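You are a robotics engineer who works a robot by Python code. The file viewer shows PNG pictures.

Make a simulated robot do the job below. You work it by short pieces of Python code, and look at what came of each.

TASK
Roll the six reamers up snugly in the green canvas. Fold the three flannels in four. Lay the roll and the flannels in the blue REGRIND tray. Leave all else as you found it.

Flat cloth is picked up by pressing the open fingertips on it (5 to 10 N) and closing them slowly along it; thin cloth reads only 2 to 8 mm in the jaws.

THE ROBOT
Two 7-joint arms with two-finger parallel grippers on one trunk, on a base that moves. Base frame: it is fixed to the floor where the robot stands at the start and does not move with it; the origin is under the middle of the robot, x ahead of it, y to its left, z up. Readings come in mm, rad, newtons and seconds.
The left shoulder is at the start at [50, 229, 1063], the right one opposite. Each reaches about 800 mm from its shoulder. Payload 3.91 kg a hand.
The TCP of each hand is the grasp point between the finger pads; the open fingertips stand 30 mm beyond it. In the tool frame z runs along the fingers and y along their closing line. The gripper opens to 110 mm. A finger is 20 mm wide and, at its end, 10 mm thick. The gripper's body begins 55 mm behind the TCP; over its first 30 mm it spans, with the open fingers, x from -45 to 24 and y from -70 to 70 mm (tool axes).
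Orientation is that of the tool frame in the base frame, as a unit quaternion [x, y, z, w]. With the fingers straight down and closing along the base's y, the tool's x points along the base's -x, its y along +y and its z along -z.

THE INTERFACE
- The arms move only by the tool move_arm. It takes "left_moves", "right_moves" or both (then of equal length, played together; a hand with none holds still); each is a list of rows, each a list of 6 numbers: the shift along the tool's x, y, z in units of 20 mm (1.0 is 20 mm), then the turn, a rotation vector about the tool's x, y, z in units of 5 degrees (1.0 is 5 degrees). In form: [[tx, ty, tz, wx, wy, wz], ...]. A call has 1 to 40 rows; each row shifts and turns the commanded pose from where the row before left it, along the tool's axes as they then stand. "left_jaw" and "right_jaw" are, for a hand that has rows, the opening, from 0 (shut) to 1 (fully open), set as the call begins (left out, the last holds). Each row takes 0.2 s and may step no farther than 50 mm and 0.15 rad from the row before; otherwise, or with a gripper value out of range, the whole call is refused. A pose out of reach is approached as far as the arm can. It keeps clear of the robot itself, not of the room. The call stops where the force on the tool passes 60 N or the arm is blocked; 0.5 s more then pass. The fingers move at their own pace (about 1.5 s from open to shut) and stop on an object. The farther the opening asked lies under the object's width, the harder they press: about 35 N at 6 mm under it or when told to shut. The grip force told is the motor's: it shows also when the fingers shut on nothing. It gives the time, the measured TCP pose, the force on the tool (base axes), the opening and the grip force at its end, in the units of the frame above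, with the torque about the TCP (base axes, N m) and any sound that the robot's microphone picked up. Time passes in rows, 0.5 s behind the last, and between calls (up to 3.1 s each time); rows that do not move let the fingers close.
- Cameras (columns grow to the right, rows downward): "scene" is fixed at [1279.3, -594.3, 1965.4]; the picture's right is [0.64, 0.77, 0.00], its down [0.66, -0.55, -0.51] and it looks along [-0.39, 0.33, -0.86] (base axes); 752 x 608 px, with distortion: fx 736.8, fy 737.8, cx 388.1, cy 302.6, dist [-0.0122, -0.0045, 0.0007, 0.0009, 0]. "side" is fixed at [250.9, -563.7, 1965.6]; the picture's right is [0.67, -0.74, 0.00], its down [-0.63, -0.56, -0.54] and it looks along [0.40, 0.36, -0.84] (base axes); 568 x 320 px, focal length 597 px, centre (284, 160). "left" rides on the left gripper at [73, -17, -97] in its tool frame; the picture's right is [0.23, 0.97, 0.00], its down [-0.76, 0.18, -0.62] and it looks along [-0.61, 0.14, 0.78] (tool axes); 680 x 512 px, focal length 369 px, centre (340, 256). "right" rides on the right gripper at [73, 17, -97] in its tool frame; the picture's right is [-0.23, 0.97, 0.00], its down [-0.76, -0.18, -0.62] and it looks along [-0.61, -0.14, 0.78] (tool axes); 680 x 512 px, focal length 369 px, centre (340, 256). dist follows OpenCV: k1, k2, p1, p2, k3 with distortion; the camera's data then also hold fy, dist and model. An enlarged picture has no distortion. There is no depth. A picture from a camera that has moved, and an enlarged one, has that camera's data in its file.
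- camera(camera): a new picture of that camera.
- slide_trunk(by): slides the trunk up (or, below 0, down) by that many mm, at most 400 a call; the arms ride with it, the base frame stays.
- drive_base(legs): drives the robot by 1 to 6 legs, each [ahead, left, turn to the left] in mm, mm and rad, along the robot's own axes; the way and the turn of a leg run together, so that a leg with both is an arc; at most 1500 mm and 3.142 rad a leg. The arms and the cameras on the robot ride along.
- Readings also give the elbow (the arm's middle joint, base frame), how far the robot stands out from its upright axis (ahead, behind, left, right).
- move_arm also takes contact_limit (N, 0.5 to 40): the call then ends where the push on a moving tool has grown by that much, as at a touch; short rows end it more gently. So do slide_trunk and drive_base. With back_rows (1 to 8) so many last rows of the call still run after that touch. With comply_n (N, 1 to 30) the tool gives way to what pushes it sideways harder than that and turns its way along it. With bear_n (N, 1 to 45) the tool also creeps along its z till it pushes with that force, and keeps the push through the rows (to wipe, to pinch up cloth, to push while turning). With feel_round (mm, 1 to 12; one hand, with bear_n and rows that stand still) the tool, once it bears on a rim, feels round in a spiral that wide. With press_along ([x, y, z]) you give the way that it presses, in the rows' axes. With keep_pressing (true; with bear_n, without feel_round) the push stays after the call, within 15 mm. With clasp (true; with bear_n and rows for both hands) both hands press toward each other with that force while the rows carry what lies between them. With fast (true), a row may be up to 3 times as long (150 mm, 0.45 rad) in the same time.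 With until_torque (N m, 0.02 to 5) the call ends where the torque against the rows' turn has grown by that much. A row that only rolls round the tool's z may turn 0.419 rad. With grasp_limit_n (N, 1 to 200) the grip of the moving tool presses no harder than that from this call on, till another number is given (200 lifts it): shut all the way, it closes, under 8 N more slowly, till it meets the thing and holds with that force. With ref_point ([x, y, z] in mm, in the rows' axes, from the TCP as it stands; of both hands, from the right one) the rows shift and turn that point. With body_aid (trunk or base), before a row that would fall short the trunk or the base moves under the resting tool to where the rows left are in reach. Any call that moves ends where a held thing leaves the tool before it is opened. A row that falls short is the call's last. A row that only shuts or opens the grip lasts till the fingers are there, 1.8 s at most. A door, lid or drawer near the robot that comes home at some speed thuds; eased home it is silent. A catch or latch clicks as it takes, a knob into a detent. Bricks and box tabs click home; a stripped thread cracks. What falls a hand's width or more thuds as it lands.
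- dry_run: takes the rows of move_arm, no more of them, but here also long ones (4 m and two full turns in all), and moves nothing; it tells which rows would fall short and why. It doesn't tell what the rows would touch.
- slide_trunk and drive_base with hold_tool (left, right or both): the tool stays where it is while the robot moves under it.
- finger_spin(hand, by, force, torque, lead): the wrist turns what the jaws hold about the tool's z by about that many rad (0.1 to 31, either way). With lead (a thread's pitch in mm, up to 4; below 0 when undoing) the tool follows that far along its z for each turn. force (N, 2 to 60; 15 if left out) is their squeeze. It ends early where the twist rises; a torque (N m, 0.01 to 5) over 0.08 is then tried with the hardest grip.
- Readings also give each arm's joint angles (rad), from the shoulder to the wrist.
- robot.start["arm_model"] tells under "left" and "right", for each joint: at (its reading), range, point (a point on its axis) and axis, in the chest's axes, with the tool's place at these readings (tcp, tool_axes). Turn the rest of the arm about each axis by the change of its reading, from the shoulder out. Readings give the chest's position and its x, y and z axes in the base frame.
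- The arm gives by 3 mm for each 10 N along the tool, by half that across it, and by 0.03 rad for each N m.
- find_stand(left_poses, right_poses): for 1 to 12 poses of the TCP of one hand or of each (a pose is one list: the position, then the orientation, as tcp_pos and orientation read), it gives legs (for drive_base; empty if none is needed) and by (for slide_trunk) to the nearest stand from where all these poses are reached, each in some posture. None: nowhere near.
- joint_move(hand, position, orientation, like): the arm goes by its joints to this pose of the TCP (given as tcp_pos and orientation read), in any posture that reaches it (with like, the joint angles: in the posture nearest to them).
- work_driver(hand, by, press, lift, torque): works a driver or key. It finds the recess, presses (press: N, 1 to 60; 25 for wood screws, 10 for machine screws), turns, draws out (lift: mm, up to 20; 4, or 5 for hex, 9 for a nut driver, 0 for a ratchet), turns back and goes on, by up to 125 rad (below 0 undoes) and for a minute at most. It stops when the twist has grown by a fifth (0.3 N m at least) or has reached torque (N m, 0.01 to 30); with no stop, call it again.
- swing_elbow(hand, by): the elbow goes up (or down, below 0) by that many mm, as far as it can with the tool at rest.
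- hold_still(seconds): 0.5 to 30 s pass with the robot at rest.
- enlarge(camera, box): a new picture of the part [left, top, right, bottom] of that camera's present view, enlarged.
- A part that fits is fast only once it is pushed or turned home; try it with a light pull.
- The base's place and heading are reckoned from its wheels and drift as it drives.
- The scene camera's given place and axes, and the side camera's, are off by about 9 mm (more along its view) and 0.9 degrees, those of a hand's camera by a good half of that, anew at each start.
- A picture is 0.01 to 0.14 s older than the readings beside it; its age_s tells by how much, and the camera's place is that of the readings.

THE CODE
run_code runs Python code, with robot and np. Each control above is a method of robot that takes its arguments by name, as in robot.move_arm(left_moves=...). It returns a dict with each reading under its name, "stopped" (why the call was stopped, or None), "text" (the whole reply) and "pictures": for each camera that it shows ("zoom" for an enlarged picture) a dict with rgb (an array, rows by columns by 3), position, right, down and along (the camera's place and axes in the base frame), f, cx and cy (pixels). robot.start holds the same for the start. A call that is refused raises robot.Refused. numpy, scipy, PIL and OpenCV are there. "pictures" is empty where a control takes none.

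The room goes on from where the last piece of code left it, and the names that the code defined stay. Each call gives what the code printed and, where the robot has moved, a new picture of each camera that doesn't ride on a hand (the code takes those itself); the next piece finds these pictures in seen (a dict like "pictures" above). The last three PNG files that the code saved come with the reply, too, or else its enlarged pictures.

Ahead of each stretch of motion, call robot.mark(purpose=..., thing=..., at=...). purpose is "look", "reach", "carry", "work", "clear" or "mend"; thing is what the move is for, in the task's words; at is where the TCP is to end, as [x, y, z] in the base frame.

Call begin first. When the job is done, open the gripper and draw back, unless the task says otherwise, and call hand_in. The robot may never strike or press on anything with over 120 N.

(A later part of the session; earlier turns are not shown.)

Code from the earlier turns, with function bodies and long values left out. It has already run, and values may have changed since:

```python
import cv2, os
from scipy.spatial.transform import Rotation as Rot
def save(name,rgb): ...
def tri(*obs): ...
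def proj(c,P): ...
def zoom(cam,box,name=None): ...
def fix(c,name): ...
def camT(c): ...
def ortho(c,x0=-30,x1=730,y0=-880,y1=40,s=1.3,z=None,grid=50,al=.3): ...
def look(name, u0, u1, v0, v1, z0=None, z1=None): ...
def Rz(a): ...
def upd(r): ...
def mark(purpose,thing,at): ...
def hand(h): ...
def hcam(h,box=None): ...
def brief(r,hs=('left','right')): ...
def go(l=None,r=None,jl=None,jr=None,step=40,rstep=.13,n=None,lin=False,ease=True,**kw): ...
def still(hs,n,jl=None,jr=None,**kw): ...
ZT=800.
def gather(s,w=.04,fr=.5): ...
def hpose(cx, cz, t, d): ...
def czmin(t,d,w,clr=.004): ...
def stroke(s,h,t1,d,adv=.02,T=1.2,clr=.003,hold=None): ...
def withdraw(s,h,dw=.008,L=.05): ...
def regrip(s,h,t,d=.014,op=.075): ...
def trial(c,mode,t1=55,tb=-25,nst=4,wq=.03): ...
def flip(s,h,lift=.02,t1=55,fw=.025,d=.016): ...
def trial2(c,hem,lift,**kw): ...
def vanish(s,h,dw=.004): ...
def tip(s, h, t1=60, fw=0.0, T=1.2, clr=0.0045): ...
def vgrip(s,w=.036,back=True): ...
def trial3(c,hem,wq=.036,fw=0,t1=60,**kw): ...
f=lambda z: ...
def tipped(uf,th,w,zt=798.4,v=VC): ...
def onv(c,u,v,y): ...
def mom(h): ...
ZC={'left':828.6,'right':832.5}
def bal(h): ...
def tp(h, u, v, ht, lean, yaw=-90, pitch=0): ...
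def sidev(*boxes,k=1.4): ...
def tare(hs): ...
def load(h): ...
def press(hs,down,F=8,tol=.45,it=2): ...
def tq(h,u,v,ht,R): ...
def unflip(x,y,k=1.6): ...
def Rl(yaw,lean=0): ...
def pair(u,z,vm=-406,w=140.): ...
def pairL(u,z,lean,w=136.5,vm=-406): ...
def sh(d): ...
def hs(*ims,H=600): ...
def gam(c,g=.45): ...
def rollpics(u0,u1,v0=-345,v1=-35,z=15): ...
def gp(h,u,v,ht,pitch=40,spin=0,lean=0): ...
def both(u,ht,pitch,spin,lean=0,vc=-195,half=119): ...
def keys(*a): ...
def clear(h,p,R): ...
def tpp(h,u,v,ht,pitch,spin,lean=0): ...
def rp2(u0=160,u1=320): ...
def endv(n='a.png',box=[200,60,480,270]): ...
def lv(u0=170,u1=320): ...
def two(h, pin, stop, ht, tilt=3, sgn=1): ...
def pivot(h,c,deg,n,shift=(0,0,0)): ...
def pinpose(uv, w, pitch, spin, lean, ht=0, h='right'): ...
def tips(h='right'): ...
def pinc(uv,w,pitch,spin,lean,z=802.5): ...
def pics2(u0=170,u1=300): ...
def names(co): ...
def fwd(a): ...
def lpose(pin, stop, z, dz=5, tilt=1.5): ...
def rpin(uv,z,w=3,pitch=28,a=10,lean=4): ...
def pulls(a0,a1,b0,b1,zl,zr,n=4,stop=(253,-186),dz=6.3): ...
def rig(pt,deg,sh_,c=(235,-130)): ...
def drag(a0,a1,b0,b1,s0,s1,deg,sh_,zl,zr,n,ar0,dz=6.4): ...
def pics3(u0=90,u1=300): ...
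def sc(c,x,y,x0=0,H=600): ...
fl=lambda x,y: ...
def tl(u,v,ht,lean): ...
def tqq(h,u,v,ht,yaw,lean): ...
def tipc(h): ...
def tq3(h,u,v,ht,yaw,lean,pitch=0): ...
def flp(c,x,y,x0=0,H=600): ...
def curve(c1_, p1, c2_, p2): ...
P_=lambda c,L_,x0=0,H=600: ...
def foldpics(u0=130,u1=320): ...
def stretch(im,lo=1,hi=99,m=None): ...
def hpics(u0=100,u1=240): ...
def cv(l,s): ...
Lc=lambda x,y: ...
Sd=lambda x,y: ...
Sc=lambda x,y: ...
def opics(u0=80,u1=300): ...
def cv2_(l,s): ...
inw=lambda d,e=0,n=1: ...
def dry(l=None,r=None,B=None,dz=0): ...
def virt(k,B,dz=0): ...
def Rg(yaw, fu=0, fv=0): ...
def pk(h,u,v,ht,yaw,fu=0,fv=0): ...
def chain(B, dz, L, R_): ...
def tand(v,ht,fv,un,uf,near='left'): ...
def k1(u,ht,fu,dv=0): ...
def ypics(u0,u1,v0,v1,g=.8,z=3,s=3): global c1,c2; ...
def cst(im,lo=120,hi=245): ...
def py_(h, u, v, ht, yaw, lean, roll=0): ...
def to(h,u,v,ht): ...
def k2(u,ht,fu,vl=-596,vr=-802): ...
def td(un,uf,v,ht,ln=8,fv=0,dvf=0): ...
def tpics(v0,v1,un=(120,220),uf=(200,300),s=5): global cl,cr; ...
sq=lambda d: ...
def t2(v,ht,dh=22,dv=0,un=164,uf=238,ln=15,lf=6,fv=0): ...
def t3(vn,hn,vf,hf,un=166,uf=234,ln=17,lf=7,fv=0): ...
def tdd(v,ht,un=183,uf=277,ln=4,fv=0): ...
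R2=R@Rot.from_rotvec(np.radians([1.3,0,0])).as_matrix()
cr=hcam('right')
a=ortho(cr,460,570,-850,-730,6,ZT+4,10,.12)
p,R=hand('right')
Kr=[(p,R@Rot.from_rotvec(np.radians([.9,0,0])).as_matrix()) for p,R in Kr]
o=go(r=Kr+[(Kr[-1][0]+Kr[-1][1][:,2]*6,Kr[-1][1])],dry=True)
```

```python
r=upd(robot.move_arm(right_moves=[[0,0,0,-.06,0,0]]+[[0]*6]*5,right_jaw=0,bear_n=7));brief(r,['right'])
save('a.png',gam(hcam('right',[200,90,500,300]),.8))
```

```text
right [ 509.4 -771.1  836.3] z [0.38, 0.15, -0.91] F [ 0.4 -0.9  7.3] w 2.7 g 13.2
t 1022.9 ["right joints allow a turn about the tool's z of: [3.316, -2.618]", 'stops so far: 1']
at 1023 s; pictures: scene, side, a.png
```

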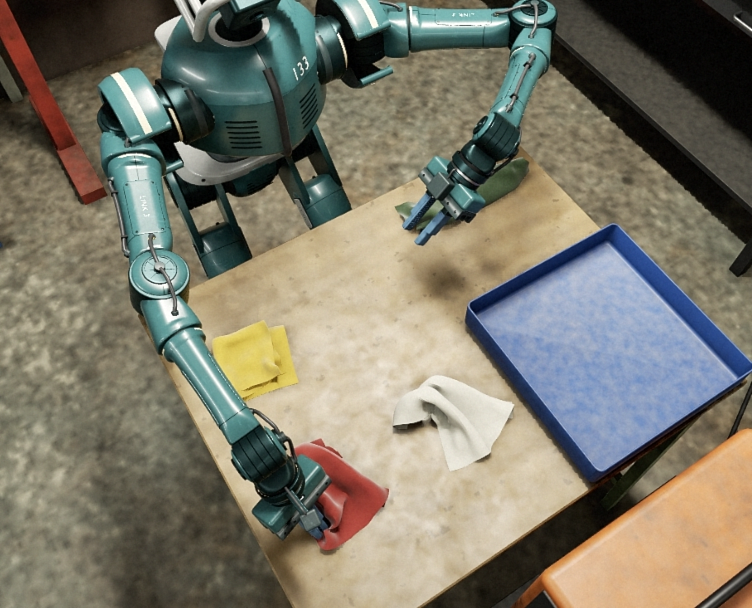

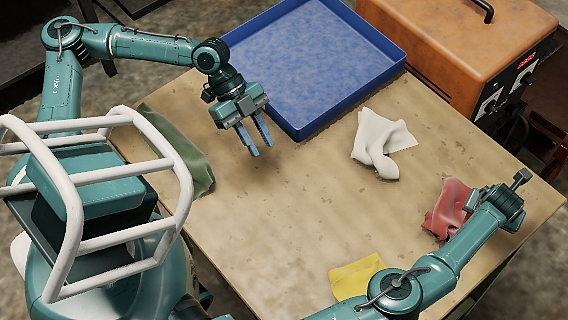

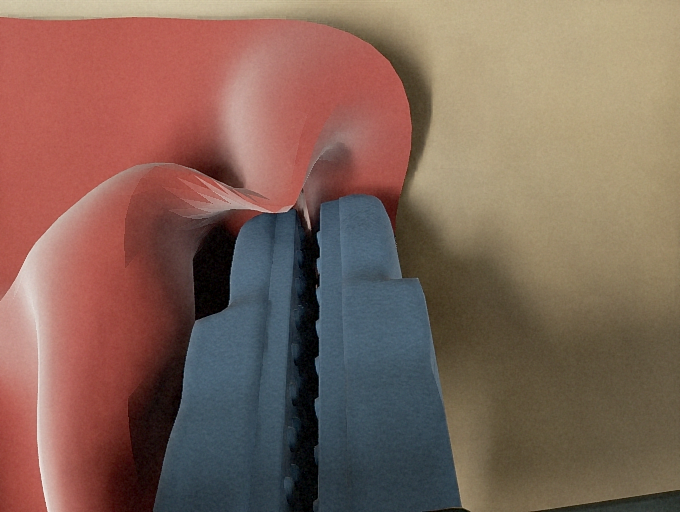

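```python
Kr=[py_('right',508,-765,50,-160,24),py_('right',470,-735,180,-148,26),pk('right',405,-685,310,-125,-22),pk('right',320,-610,385,-102,-12),pk('right',255,-560,385,-93,-5)]
o=go(r=Kr,dry=True)
if 'every row' in o['text']:
    mark('carry','red flannel',Kr[-1][0])
    go(r=Kr,step=[16,32,36,32,22],post=3)
    c1=look('scene',180,330,-640,-480,ZT+20,ZT+390);c2=look('side',180,330,-640,-480,ZT+20,ZT+390);cl=hcam('left')
    save('a.png',hs(gam(cl,.8),gam(hcam('right'),.8)));save('b.png',hs(gam(c1,.7),gam(c2,.7)))
```

```text
17 rows: every row is in reach
right [ 253.1 -559.9 1214.1] z [0.08, -0.0, -1.0] F [-0.2 -0.3  0.2] w 2.4 g 13.1
t 1028.2 ["right joints allow a turn about the tool's z of: [4.014, -2.443]", 'stops so far: 1']
at 1030 s; pictures: scene, side, a.png, b.png
```

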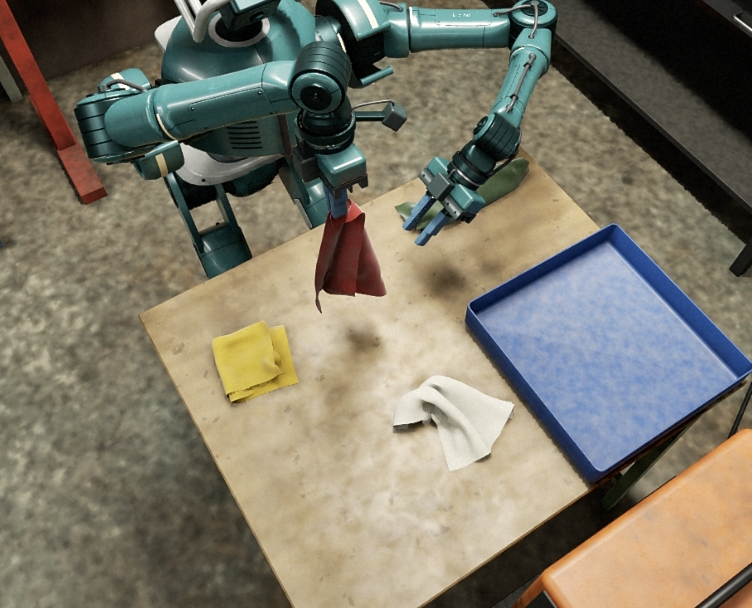

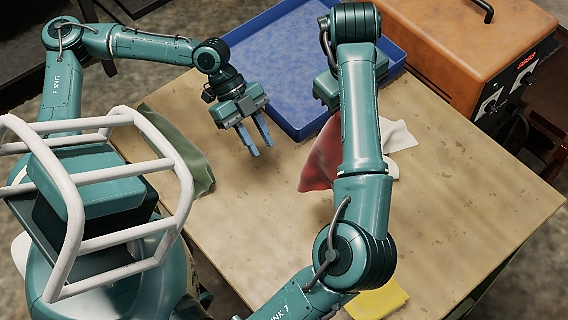

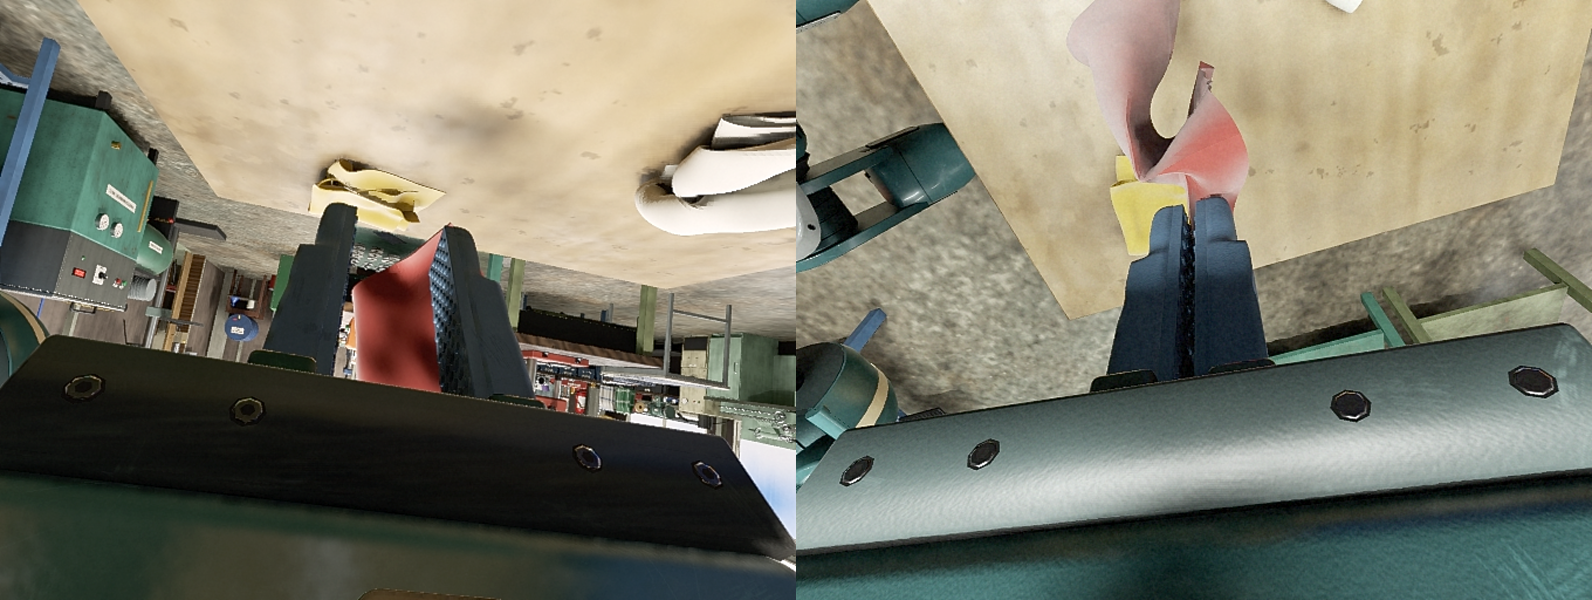

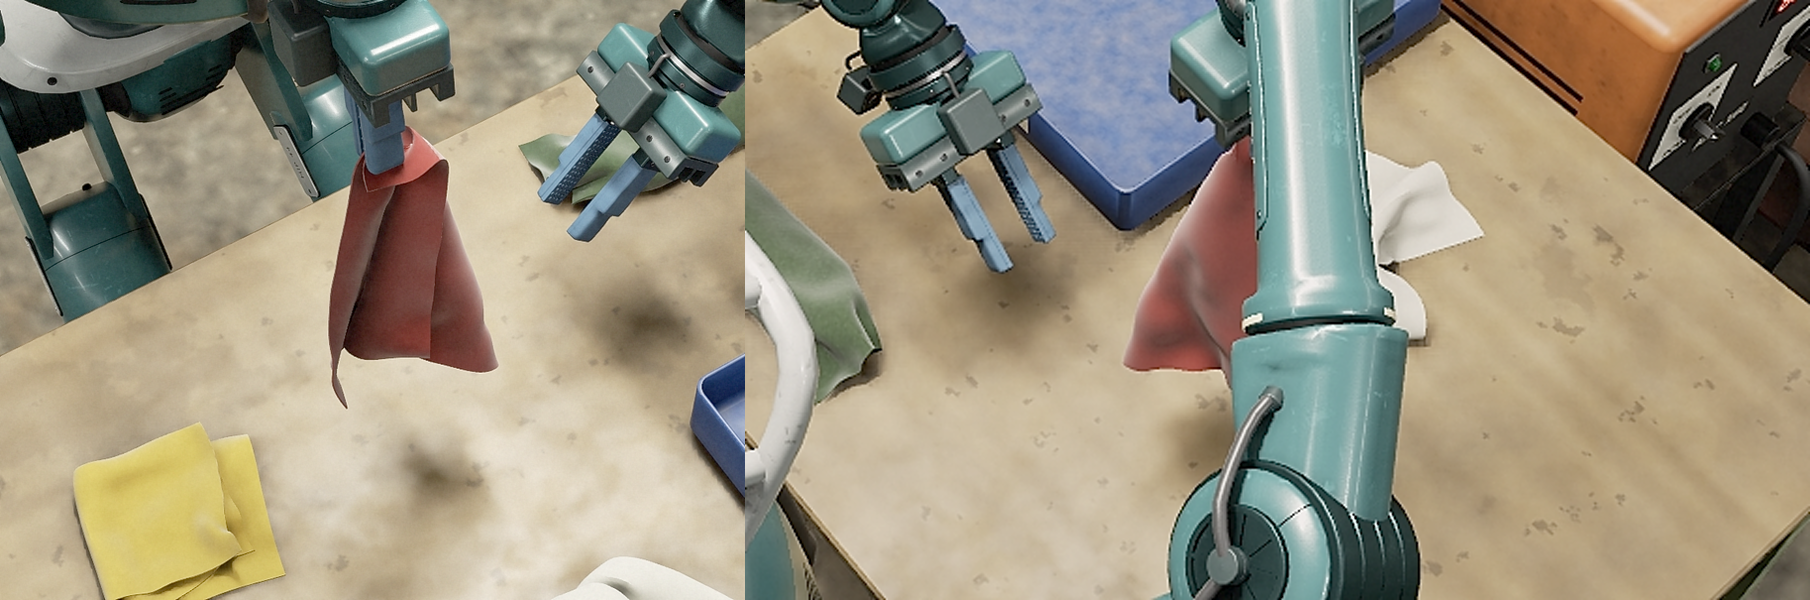

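```python
c1=camT(fix(zoom('scene',[280,195,420,325]),'scene'));cl=hcam('left',[270,160,430,340]);cr=hcam('right',[210,0,430,200])
save('a.png',hs(gam(c1,.6),H=900));save('b.png',hs(gam(cl,.7),gam(cr,1.0)))
print([c['rgb'].shape for c in(c1,cl,cr)])
```

```text
[(605, 752, 3), (512, 680, 3), (512, 680, 3)]
at 1032 s; pictures: a.png, b.png
```

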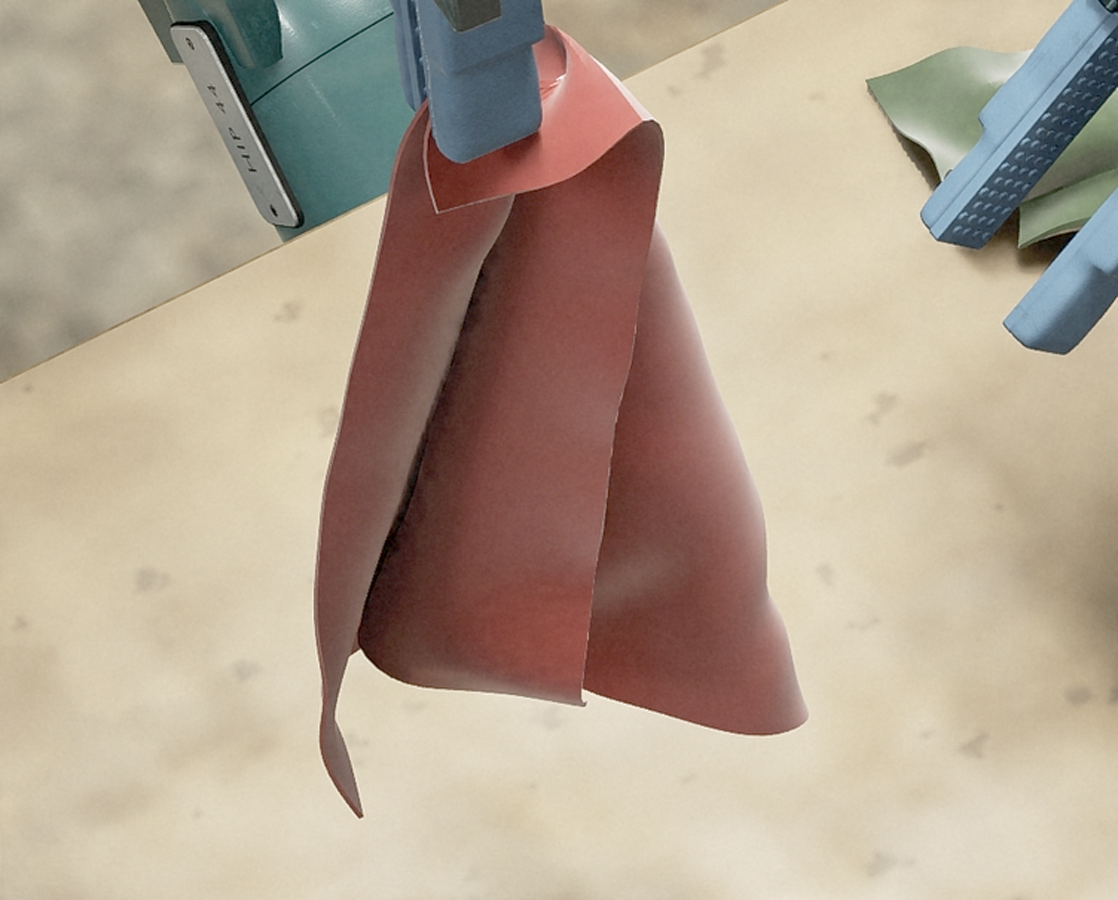

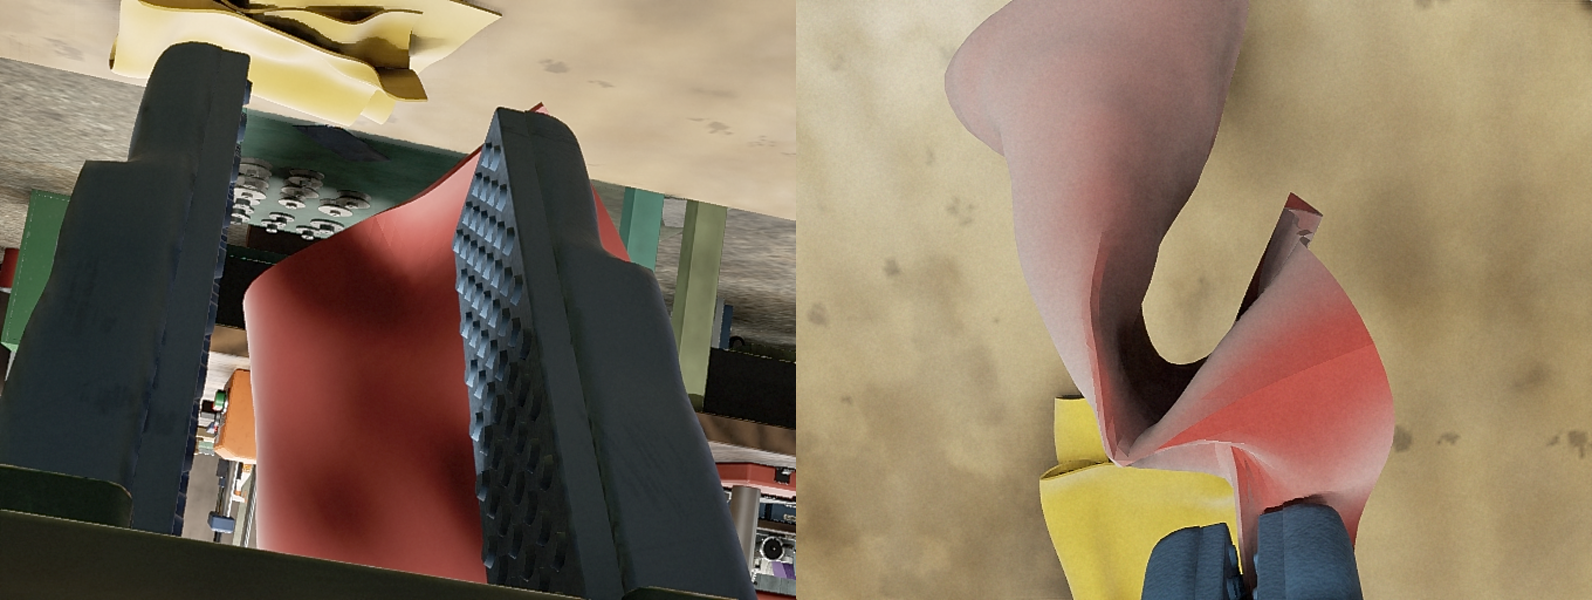

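```python
for n,o in [('B1',(sc(c1,586,705,0,900),sc(cr,1291,193,796))),('B2',(sc(c1,586,705,0,900),sc(cr,1322,215,796))),('D/left',(sc(c1,362,818,0,900),sc(cl,542,103))),('B/left',(sc(c1,586,705,0,900),sc(cl,542,103))),('lobe',(sc(c1,805,720,0,900),sc(cl,542,103))),('AB bend',(sc(c1,660,125,0,900),sc(cr,1303,245,796)))]:
    p,e=tri(*o);print(n,np.round(p-[0,0,ZT]),e)
print(tipc('right'))
```

```text
B1 [ 280. -554.  189.] [1.8, 1.8]
B2 [ 287. -558.  202.] [2.6, 2.6]
D/left [ 249. -577.   79.] [27.6, 27.6]
B/left [ 245. -520.   92.] [15.8, 15.8]
lobe [ 256. -483.   95.] [6.1, 6.1]
AB bend [ 272. -525.  370.] [1.6, 1.6]
[ 255.5 -559.9  381.7]
at 1032 s; pictures: none, as the robot has not moved
```

```python
Kr=[pk('right',255,-560,385,-80,-5),pk('right',255,-560,385,-68,-5)]
Kl=[pk('left',255,-425,175,-90,0,62),pk('left',281,-485,198,-90,0,77)]
o=go(l=Kl,r=Kr,dry=True)
if 'every row' in o['text']:
    mark('reach','red flannel: second corner',Kl[-1][0])
    go(l=Kl,r=Kr,jl=30,jr=0,step=24,rstep=.08,post=3)
    print(tipc('left'))
    c1=look('scene',240,320,-580,-480,ZT+150,ZT+240);c2=look('side',240,320,-580,-480,ZT+150,ZT+240);cl=hcam('left');cr=hcam('right')
    save('a.png',hs(gam(cl,.7),gam(cr,.8)));save('b.png',hs(gam(c1,.7),gam(c2,.7)))
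```

```text
5 rows: every row is in reach
left [ 281.9 -454.7 1012.6] z [-0.01, -0.98, -0.22] F [0.4 0.  0.5] w 31.2 g 0.0
right [ 252.8 -560.6 1217.7] z [0.09, 0.01, -1.0] F [-0.1 -0.3  0. ] w 2.4 g 12.8
t 1034.3 ["left joints allow a turn about the tool's z of: [2.094, -4.363]", "right joints allow a turn about the tool's z of: [4.363, -1.92]", 'stops so far: 1']
[ 281.7 -484.   207.4]
at 1036 s; pictures: scene, side, a.png, b.png
```

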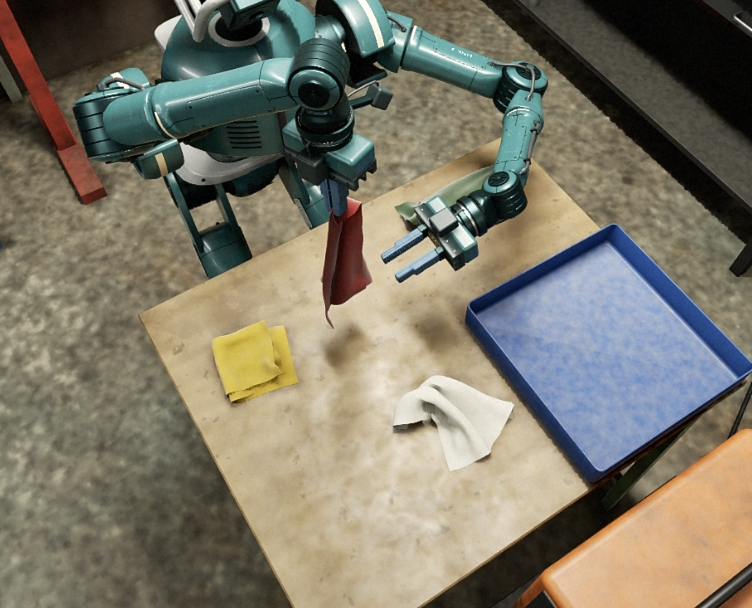

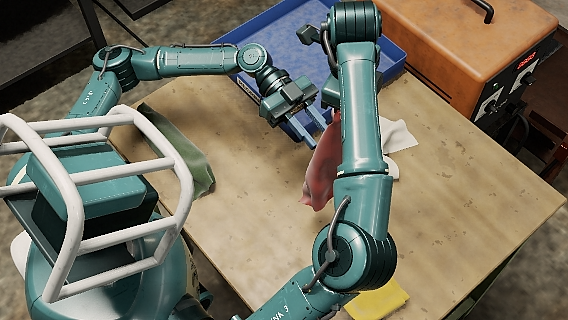

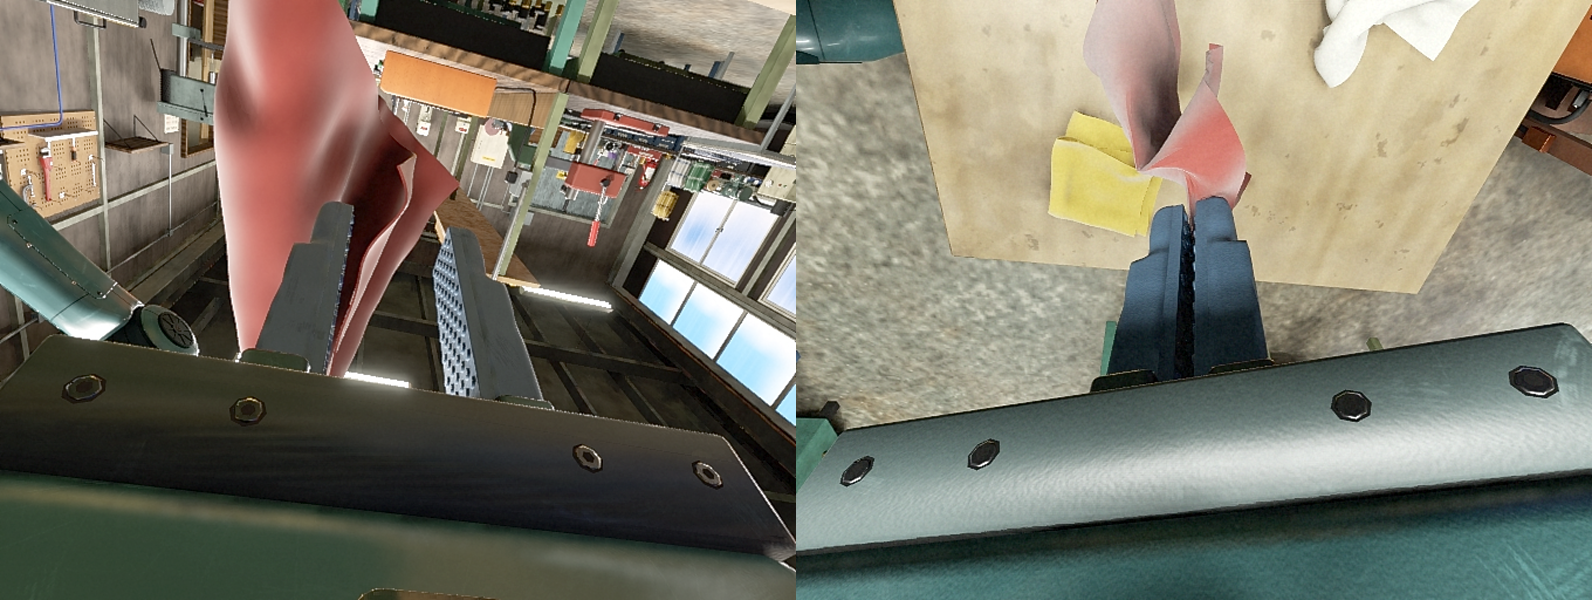

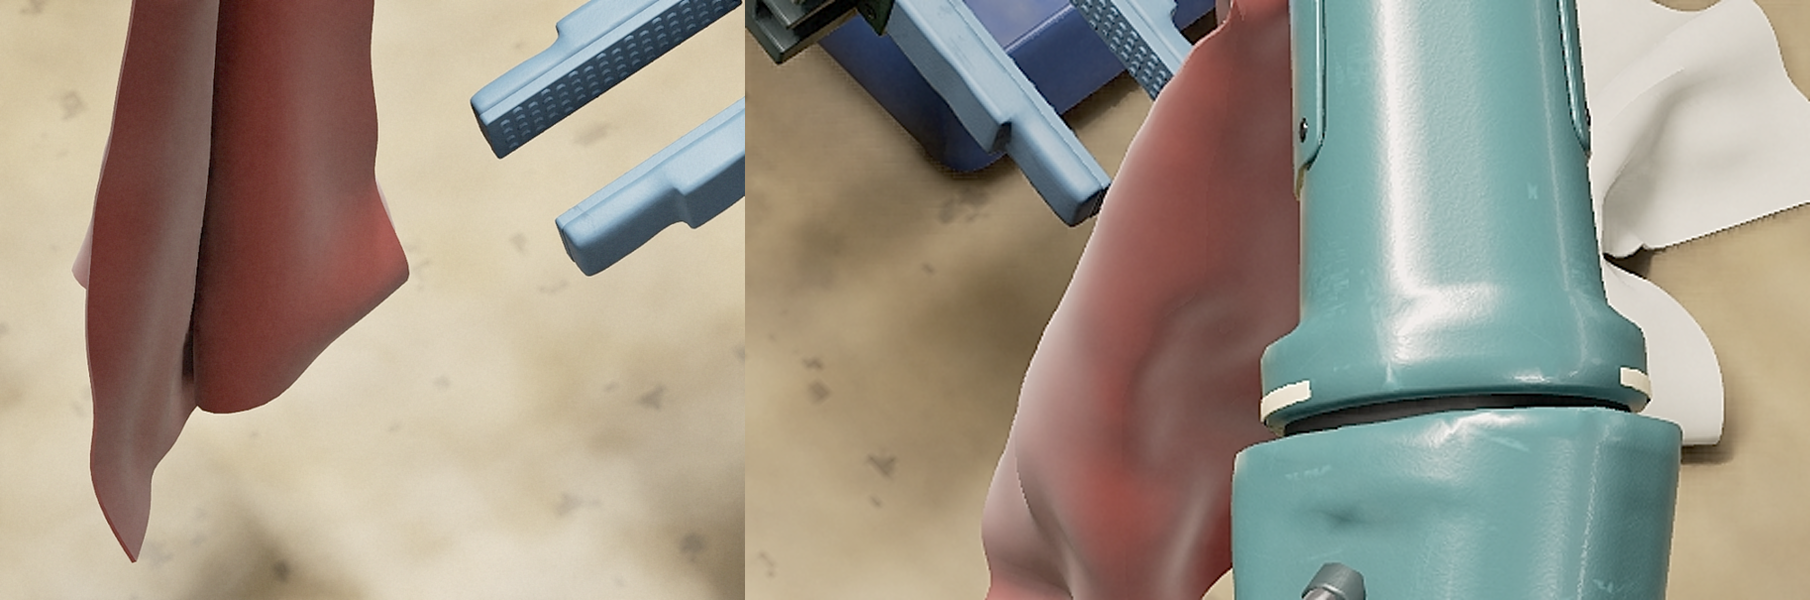

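```python
cl=hcam('left',[260,70,420,250]);cr=hcam('right',[300,10,420,130])
save('a.png',hs(gam(cl,.7),gam(cr,.8)))
cl0=hcam('left')
for n,o in [('B fold',(sc(c1,408,272),sc(cl0,414,158))),('B tip',(sc(c1,381,185),sc(cl0,398,168))),('D',(sc(c1,135,562),sc(cl0,459,188)))]:
    p,e=tri(*o);print(n,np.round(p-[0,0,ZT]),e)
```

```text
B fold [ 278. -516.  185.] [5.9, 5.9]
B tip [ 265. -512.  194.] [13.8, 13.8]
D [ 324. -621.  208.] [3.9, 3.9]
at 1036 s; pictures: a.png
```

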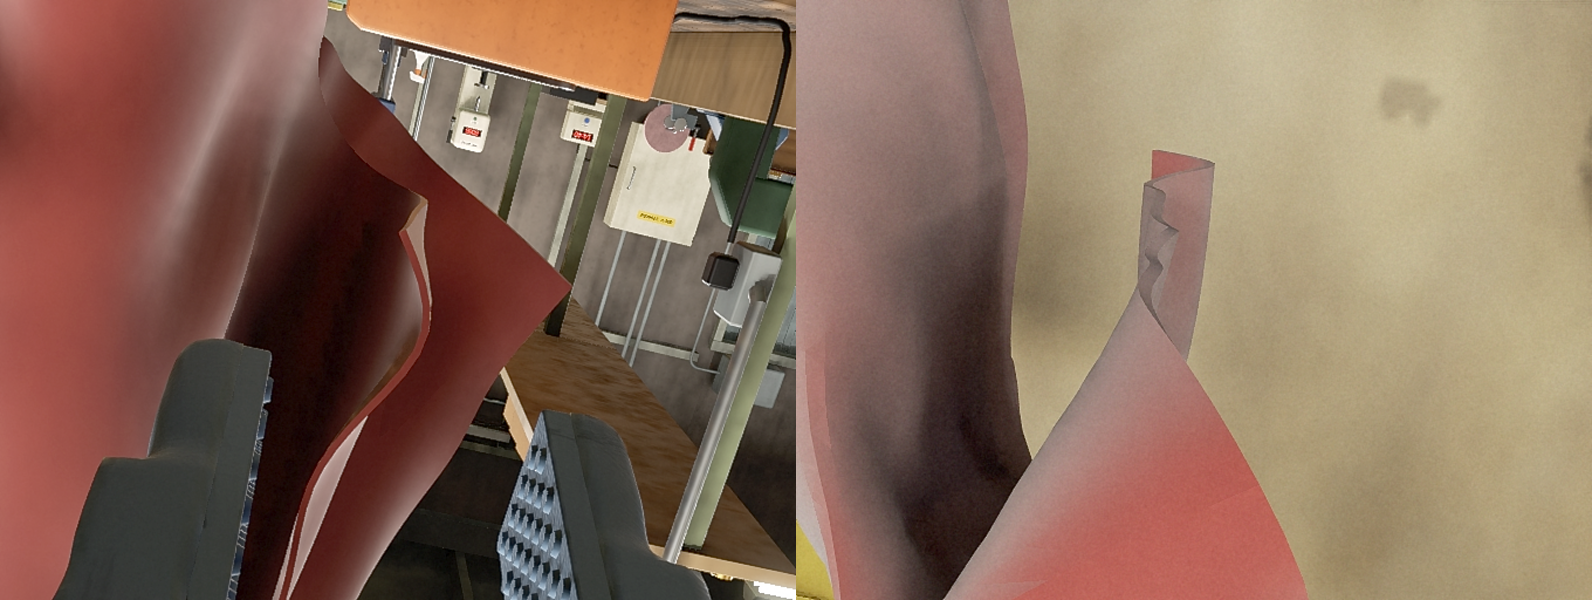

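```python
c1=look('scene',240,320,-580,-480,ZT+150,ZT+240)
for n,o in [('tip',(sc(cl,403,232),sc(cr,1153,151,796))),('bend',(sc(cl,424,200),sc(cr,1214,163,796))),('bend3',(sc(cl,424,200),sc(cr,1214,163,796),sc(c1,408,272))),('bend sc-r',(sc(cr,1214,163,796),sc(c1,408,272)))]:
    p,e=tri(*o);print(n,np.round(p-[0,0,ZT]),e)
im=gam(c1,.7).copy()
for h in ['left']:
    p,R=hand(h)
    for s in(-1,1):
        for x in(-9,9):
            q=proj(c1,(p+R@[x,s*15.6,30])[None])[0];cv2.circle(im,(int(q[0]),int(q[1])),3,(0,255,0),-1)
save('a.png',im)
```

```text
tip [ 277. -536.  188.] [2.4, 2.4]
bend [ 284. -537.  183.] [1.7, 1.7]
bend3 [ 280. -527.  189.] [7.2, 9.3, 11.4]
bend sc-r [ 283. -528.  212.] [5.1, 5.1]
at 1036 s; pictures: a.png
```

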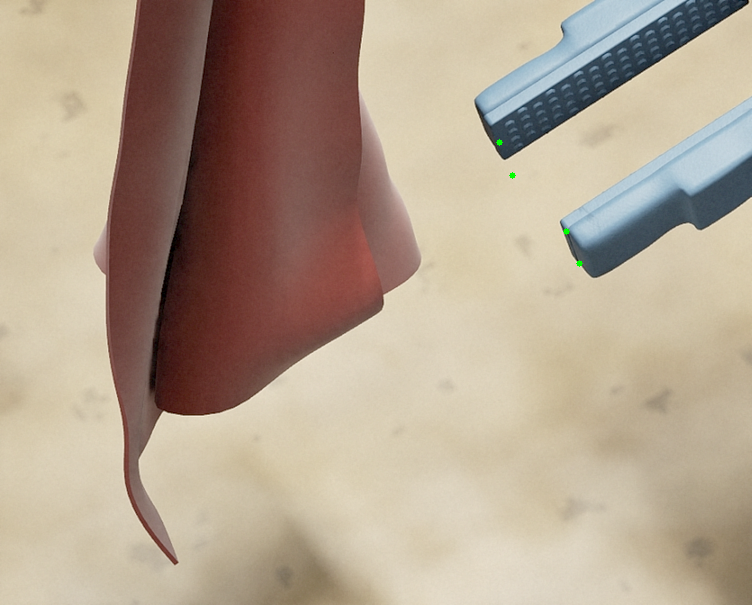

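```python
cl=hcam('left',[260,70,420,250]);cr=hcam('right',[300,10,420,130]);c1=look('scene',240,320,-580,-480,ZT+150,ZT+240)
save('a.png',hs(gam(cl,.7),gam(cr,.8)));save('b.png',hs(gam(c1,.7)))
```

```text
at 1036 s; pictures: a.png, b.png
```

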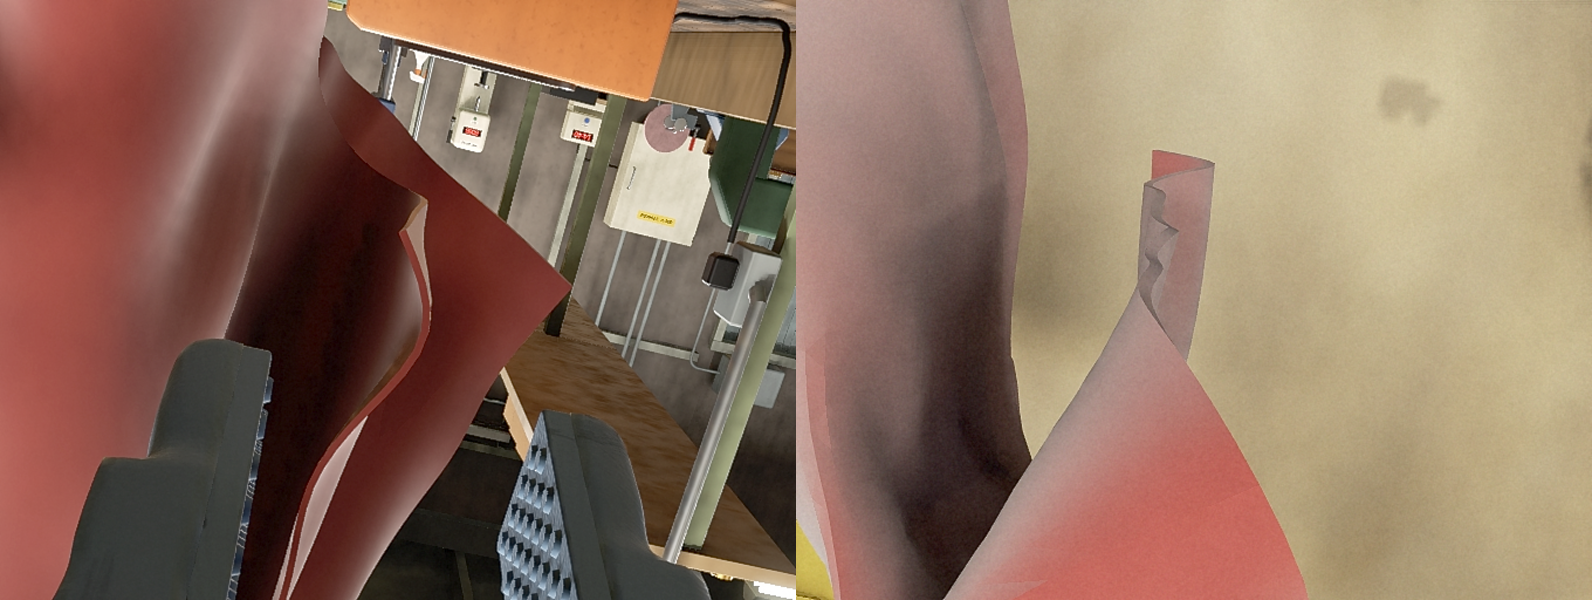

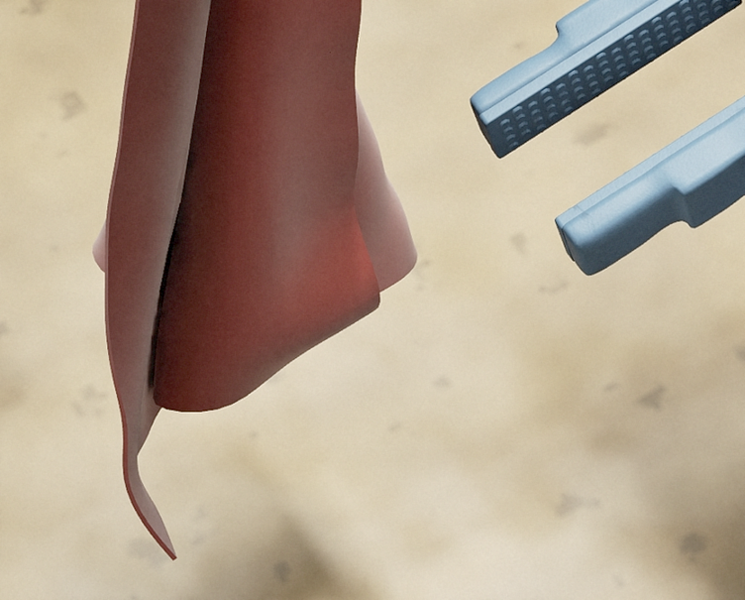

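```python
def tp(h,t,R): return (np.array([t[0],t[1],ZC[h]-30+t[2]])-R@[0,0,30],R)
R=Rg(-90,0,77);Kl=[tp('left',(280,-520,201),R),tp('left',(279.5,-555,194),R)]
mark('reach','red flannel: second corner',Kl[-1][0])
go(l=Kl,step=14)
print(tipc('left'))
a=gam(hcam('left',[240,120,460,300]),.6)
still(['left'],3,jl=0)
save('a.png',hs(a,gam(hcam('left',[240,120,460,300]),.6)))
c1=look('scene',240,320,-580,-480,ZT+150,ZT+240);save('b.png',hs(gam(c1,.7),gam(hcam('right',[260,0,460,160]),.8)))
```

```text
left [ 279.6 -526.4  998.8] z [0.0, -0.97, -0.23] F [ 0.3 -0.2  0.7] w 31.2 g 0.0
t 1037.1 ["left joints allow a turn about the tool's z of: [2.269, -4.363]", 'stops so far: 1']
[ 279.7 -555.6  193.4]
left [ 279.3 -526.5  999. ] z [0.0, -0.97, -0.22] F [ 0.1 -0.2  0.7] w 1.8 g 35.9
t 1038.8 ["left joints allow a turn about the tool's z of: [2.269, -4.363]", 'stops so far: 1']
at 1039 s; pictures: scene, side, a.png, b.png
```

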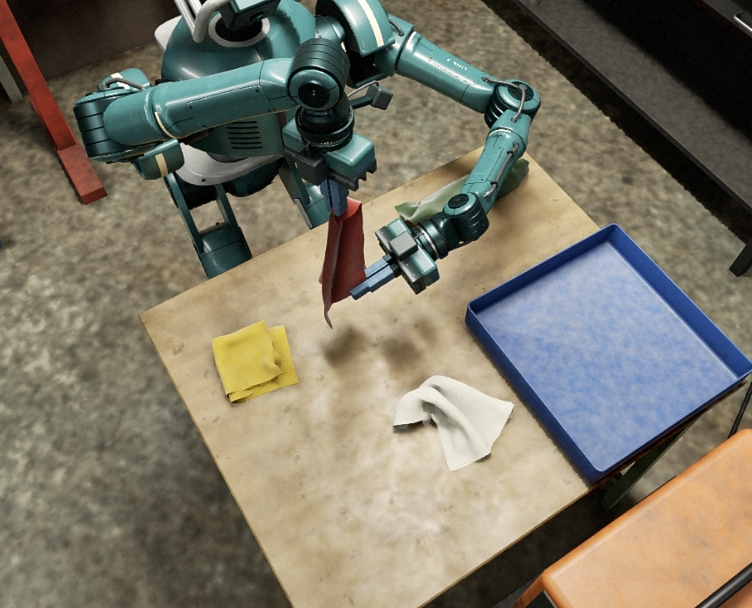

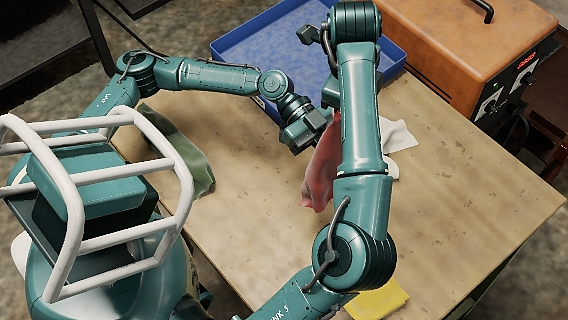

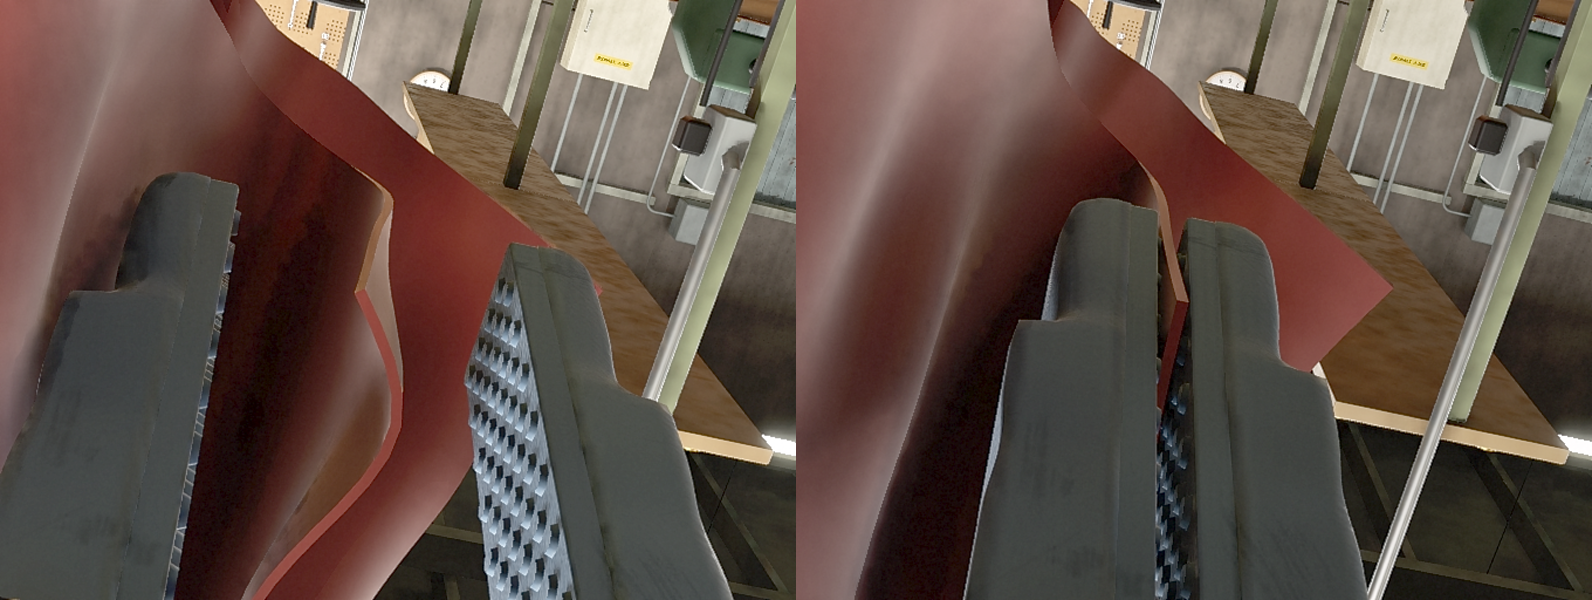

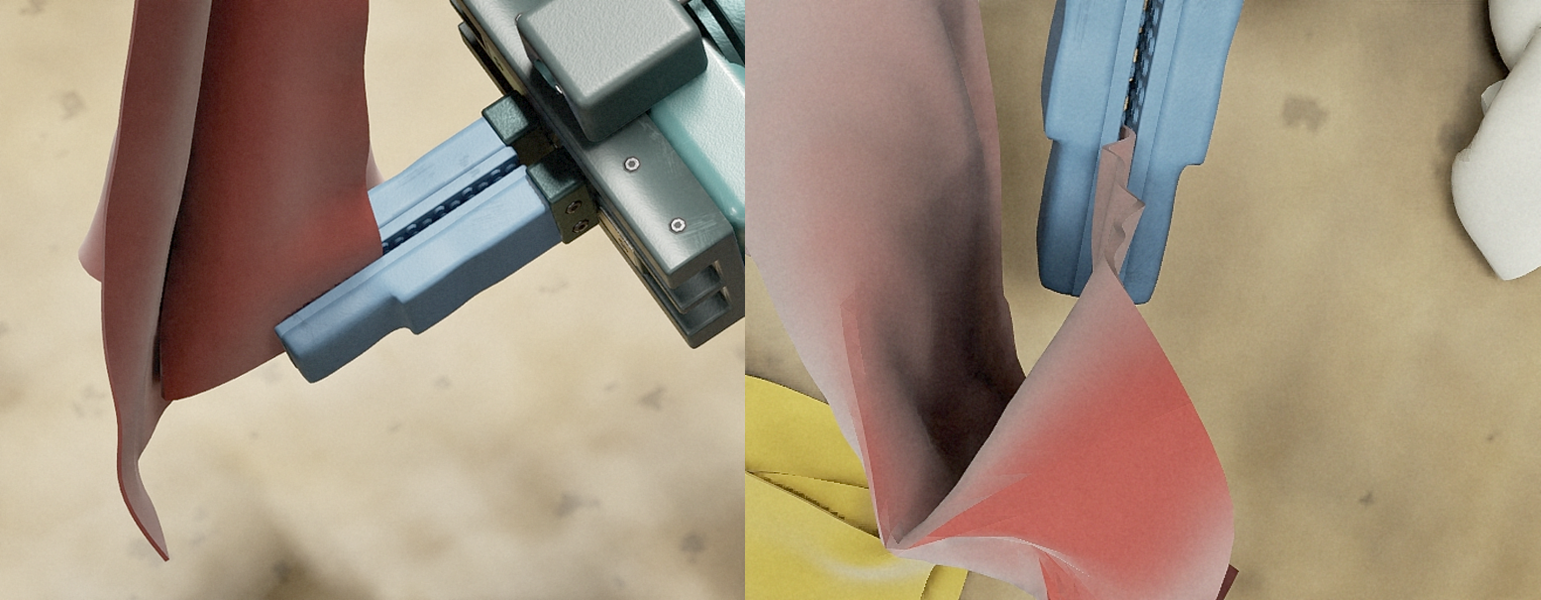

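```python
def s2(u,ht,fu=0,vl=-393,vr=-609,dh=21,du=0,ful=None): return tp('left',(u,vl,ht),Rg(-90,fu if ful is None else ful,-3)),tp('right',(u+du,vr,ht-dh),Rg(-90,fu,-20))
K=[(tp('left',(283,-490,212),Rg(-90,0,58)),tp('right',(265,-585,365),Rg(-73,-4,-5))),(tp('left',(288,-430,240),Rg(-90,0,28)),tp('right',(280,-605,305),Rg(-82,-2,-12))),s2(290,255)]
o=go(l=[k[0] for k in K],r=[k[1] for k in K],dry=True)
K2=[s2(280,220),s2(220,165),s2(150,105),s2(200,95),s2(260,15,10)]
dry(l=[k[0] for k in K+K2],r=[k[1] for k in K+K2])
K3=[tdd(-490,60,168,262),tdd(-395,0,168,262),tdd(-490,115,168,262),tdd(-610,10,168,262,fv=-15)]
dry(l=[k[0] for k in K3],r=[k[1] for k in K3])
if 'every row' in o['text']:
    mark('work','red flannel',K[-1][0][0])
    go(l=[k[0] for k in K],r=[k[1] for k in K],step=22,rstep=.11,post=3)
    c1=look('scene',260,320,-640,-360,ZT+10,ZT+260);c2=look('side',260,320,-640,-360,ZT+10,ZT+260)
    save('a.png',hs(gam(hcam('left'),.8),gam(hcam('right'),.8)));save('b.png',hs(gam(c1,.7),gam(c2,.7)))
```

```text
13 rows: every row is in reach
8 rows: every row is in reach
4 rows: every row is in reach
left [ 289.7 -394.6 1084.4] z [0.0, 0.06, -1.0] F [ 0.3 -0.2  0.4] w 1.8 g 35.1
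right [ 289.8 -619.2 1065.7] z [0.01, 0.34, -0.94] F [-0.2  0.3  0.4] w 2.4 g 13.3
t 1043.0 ["left joints allow a turn about the tool's z of: [2.269, -4.014]", "right joints allow a turn about the tool's z of: [4.014, -2.269]", 'stops so far: 1']
at 1044 s; pictures: scene, side, a.png, b.png
```

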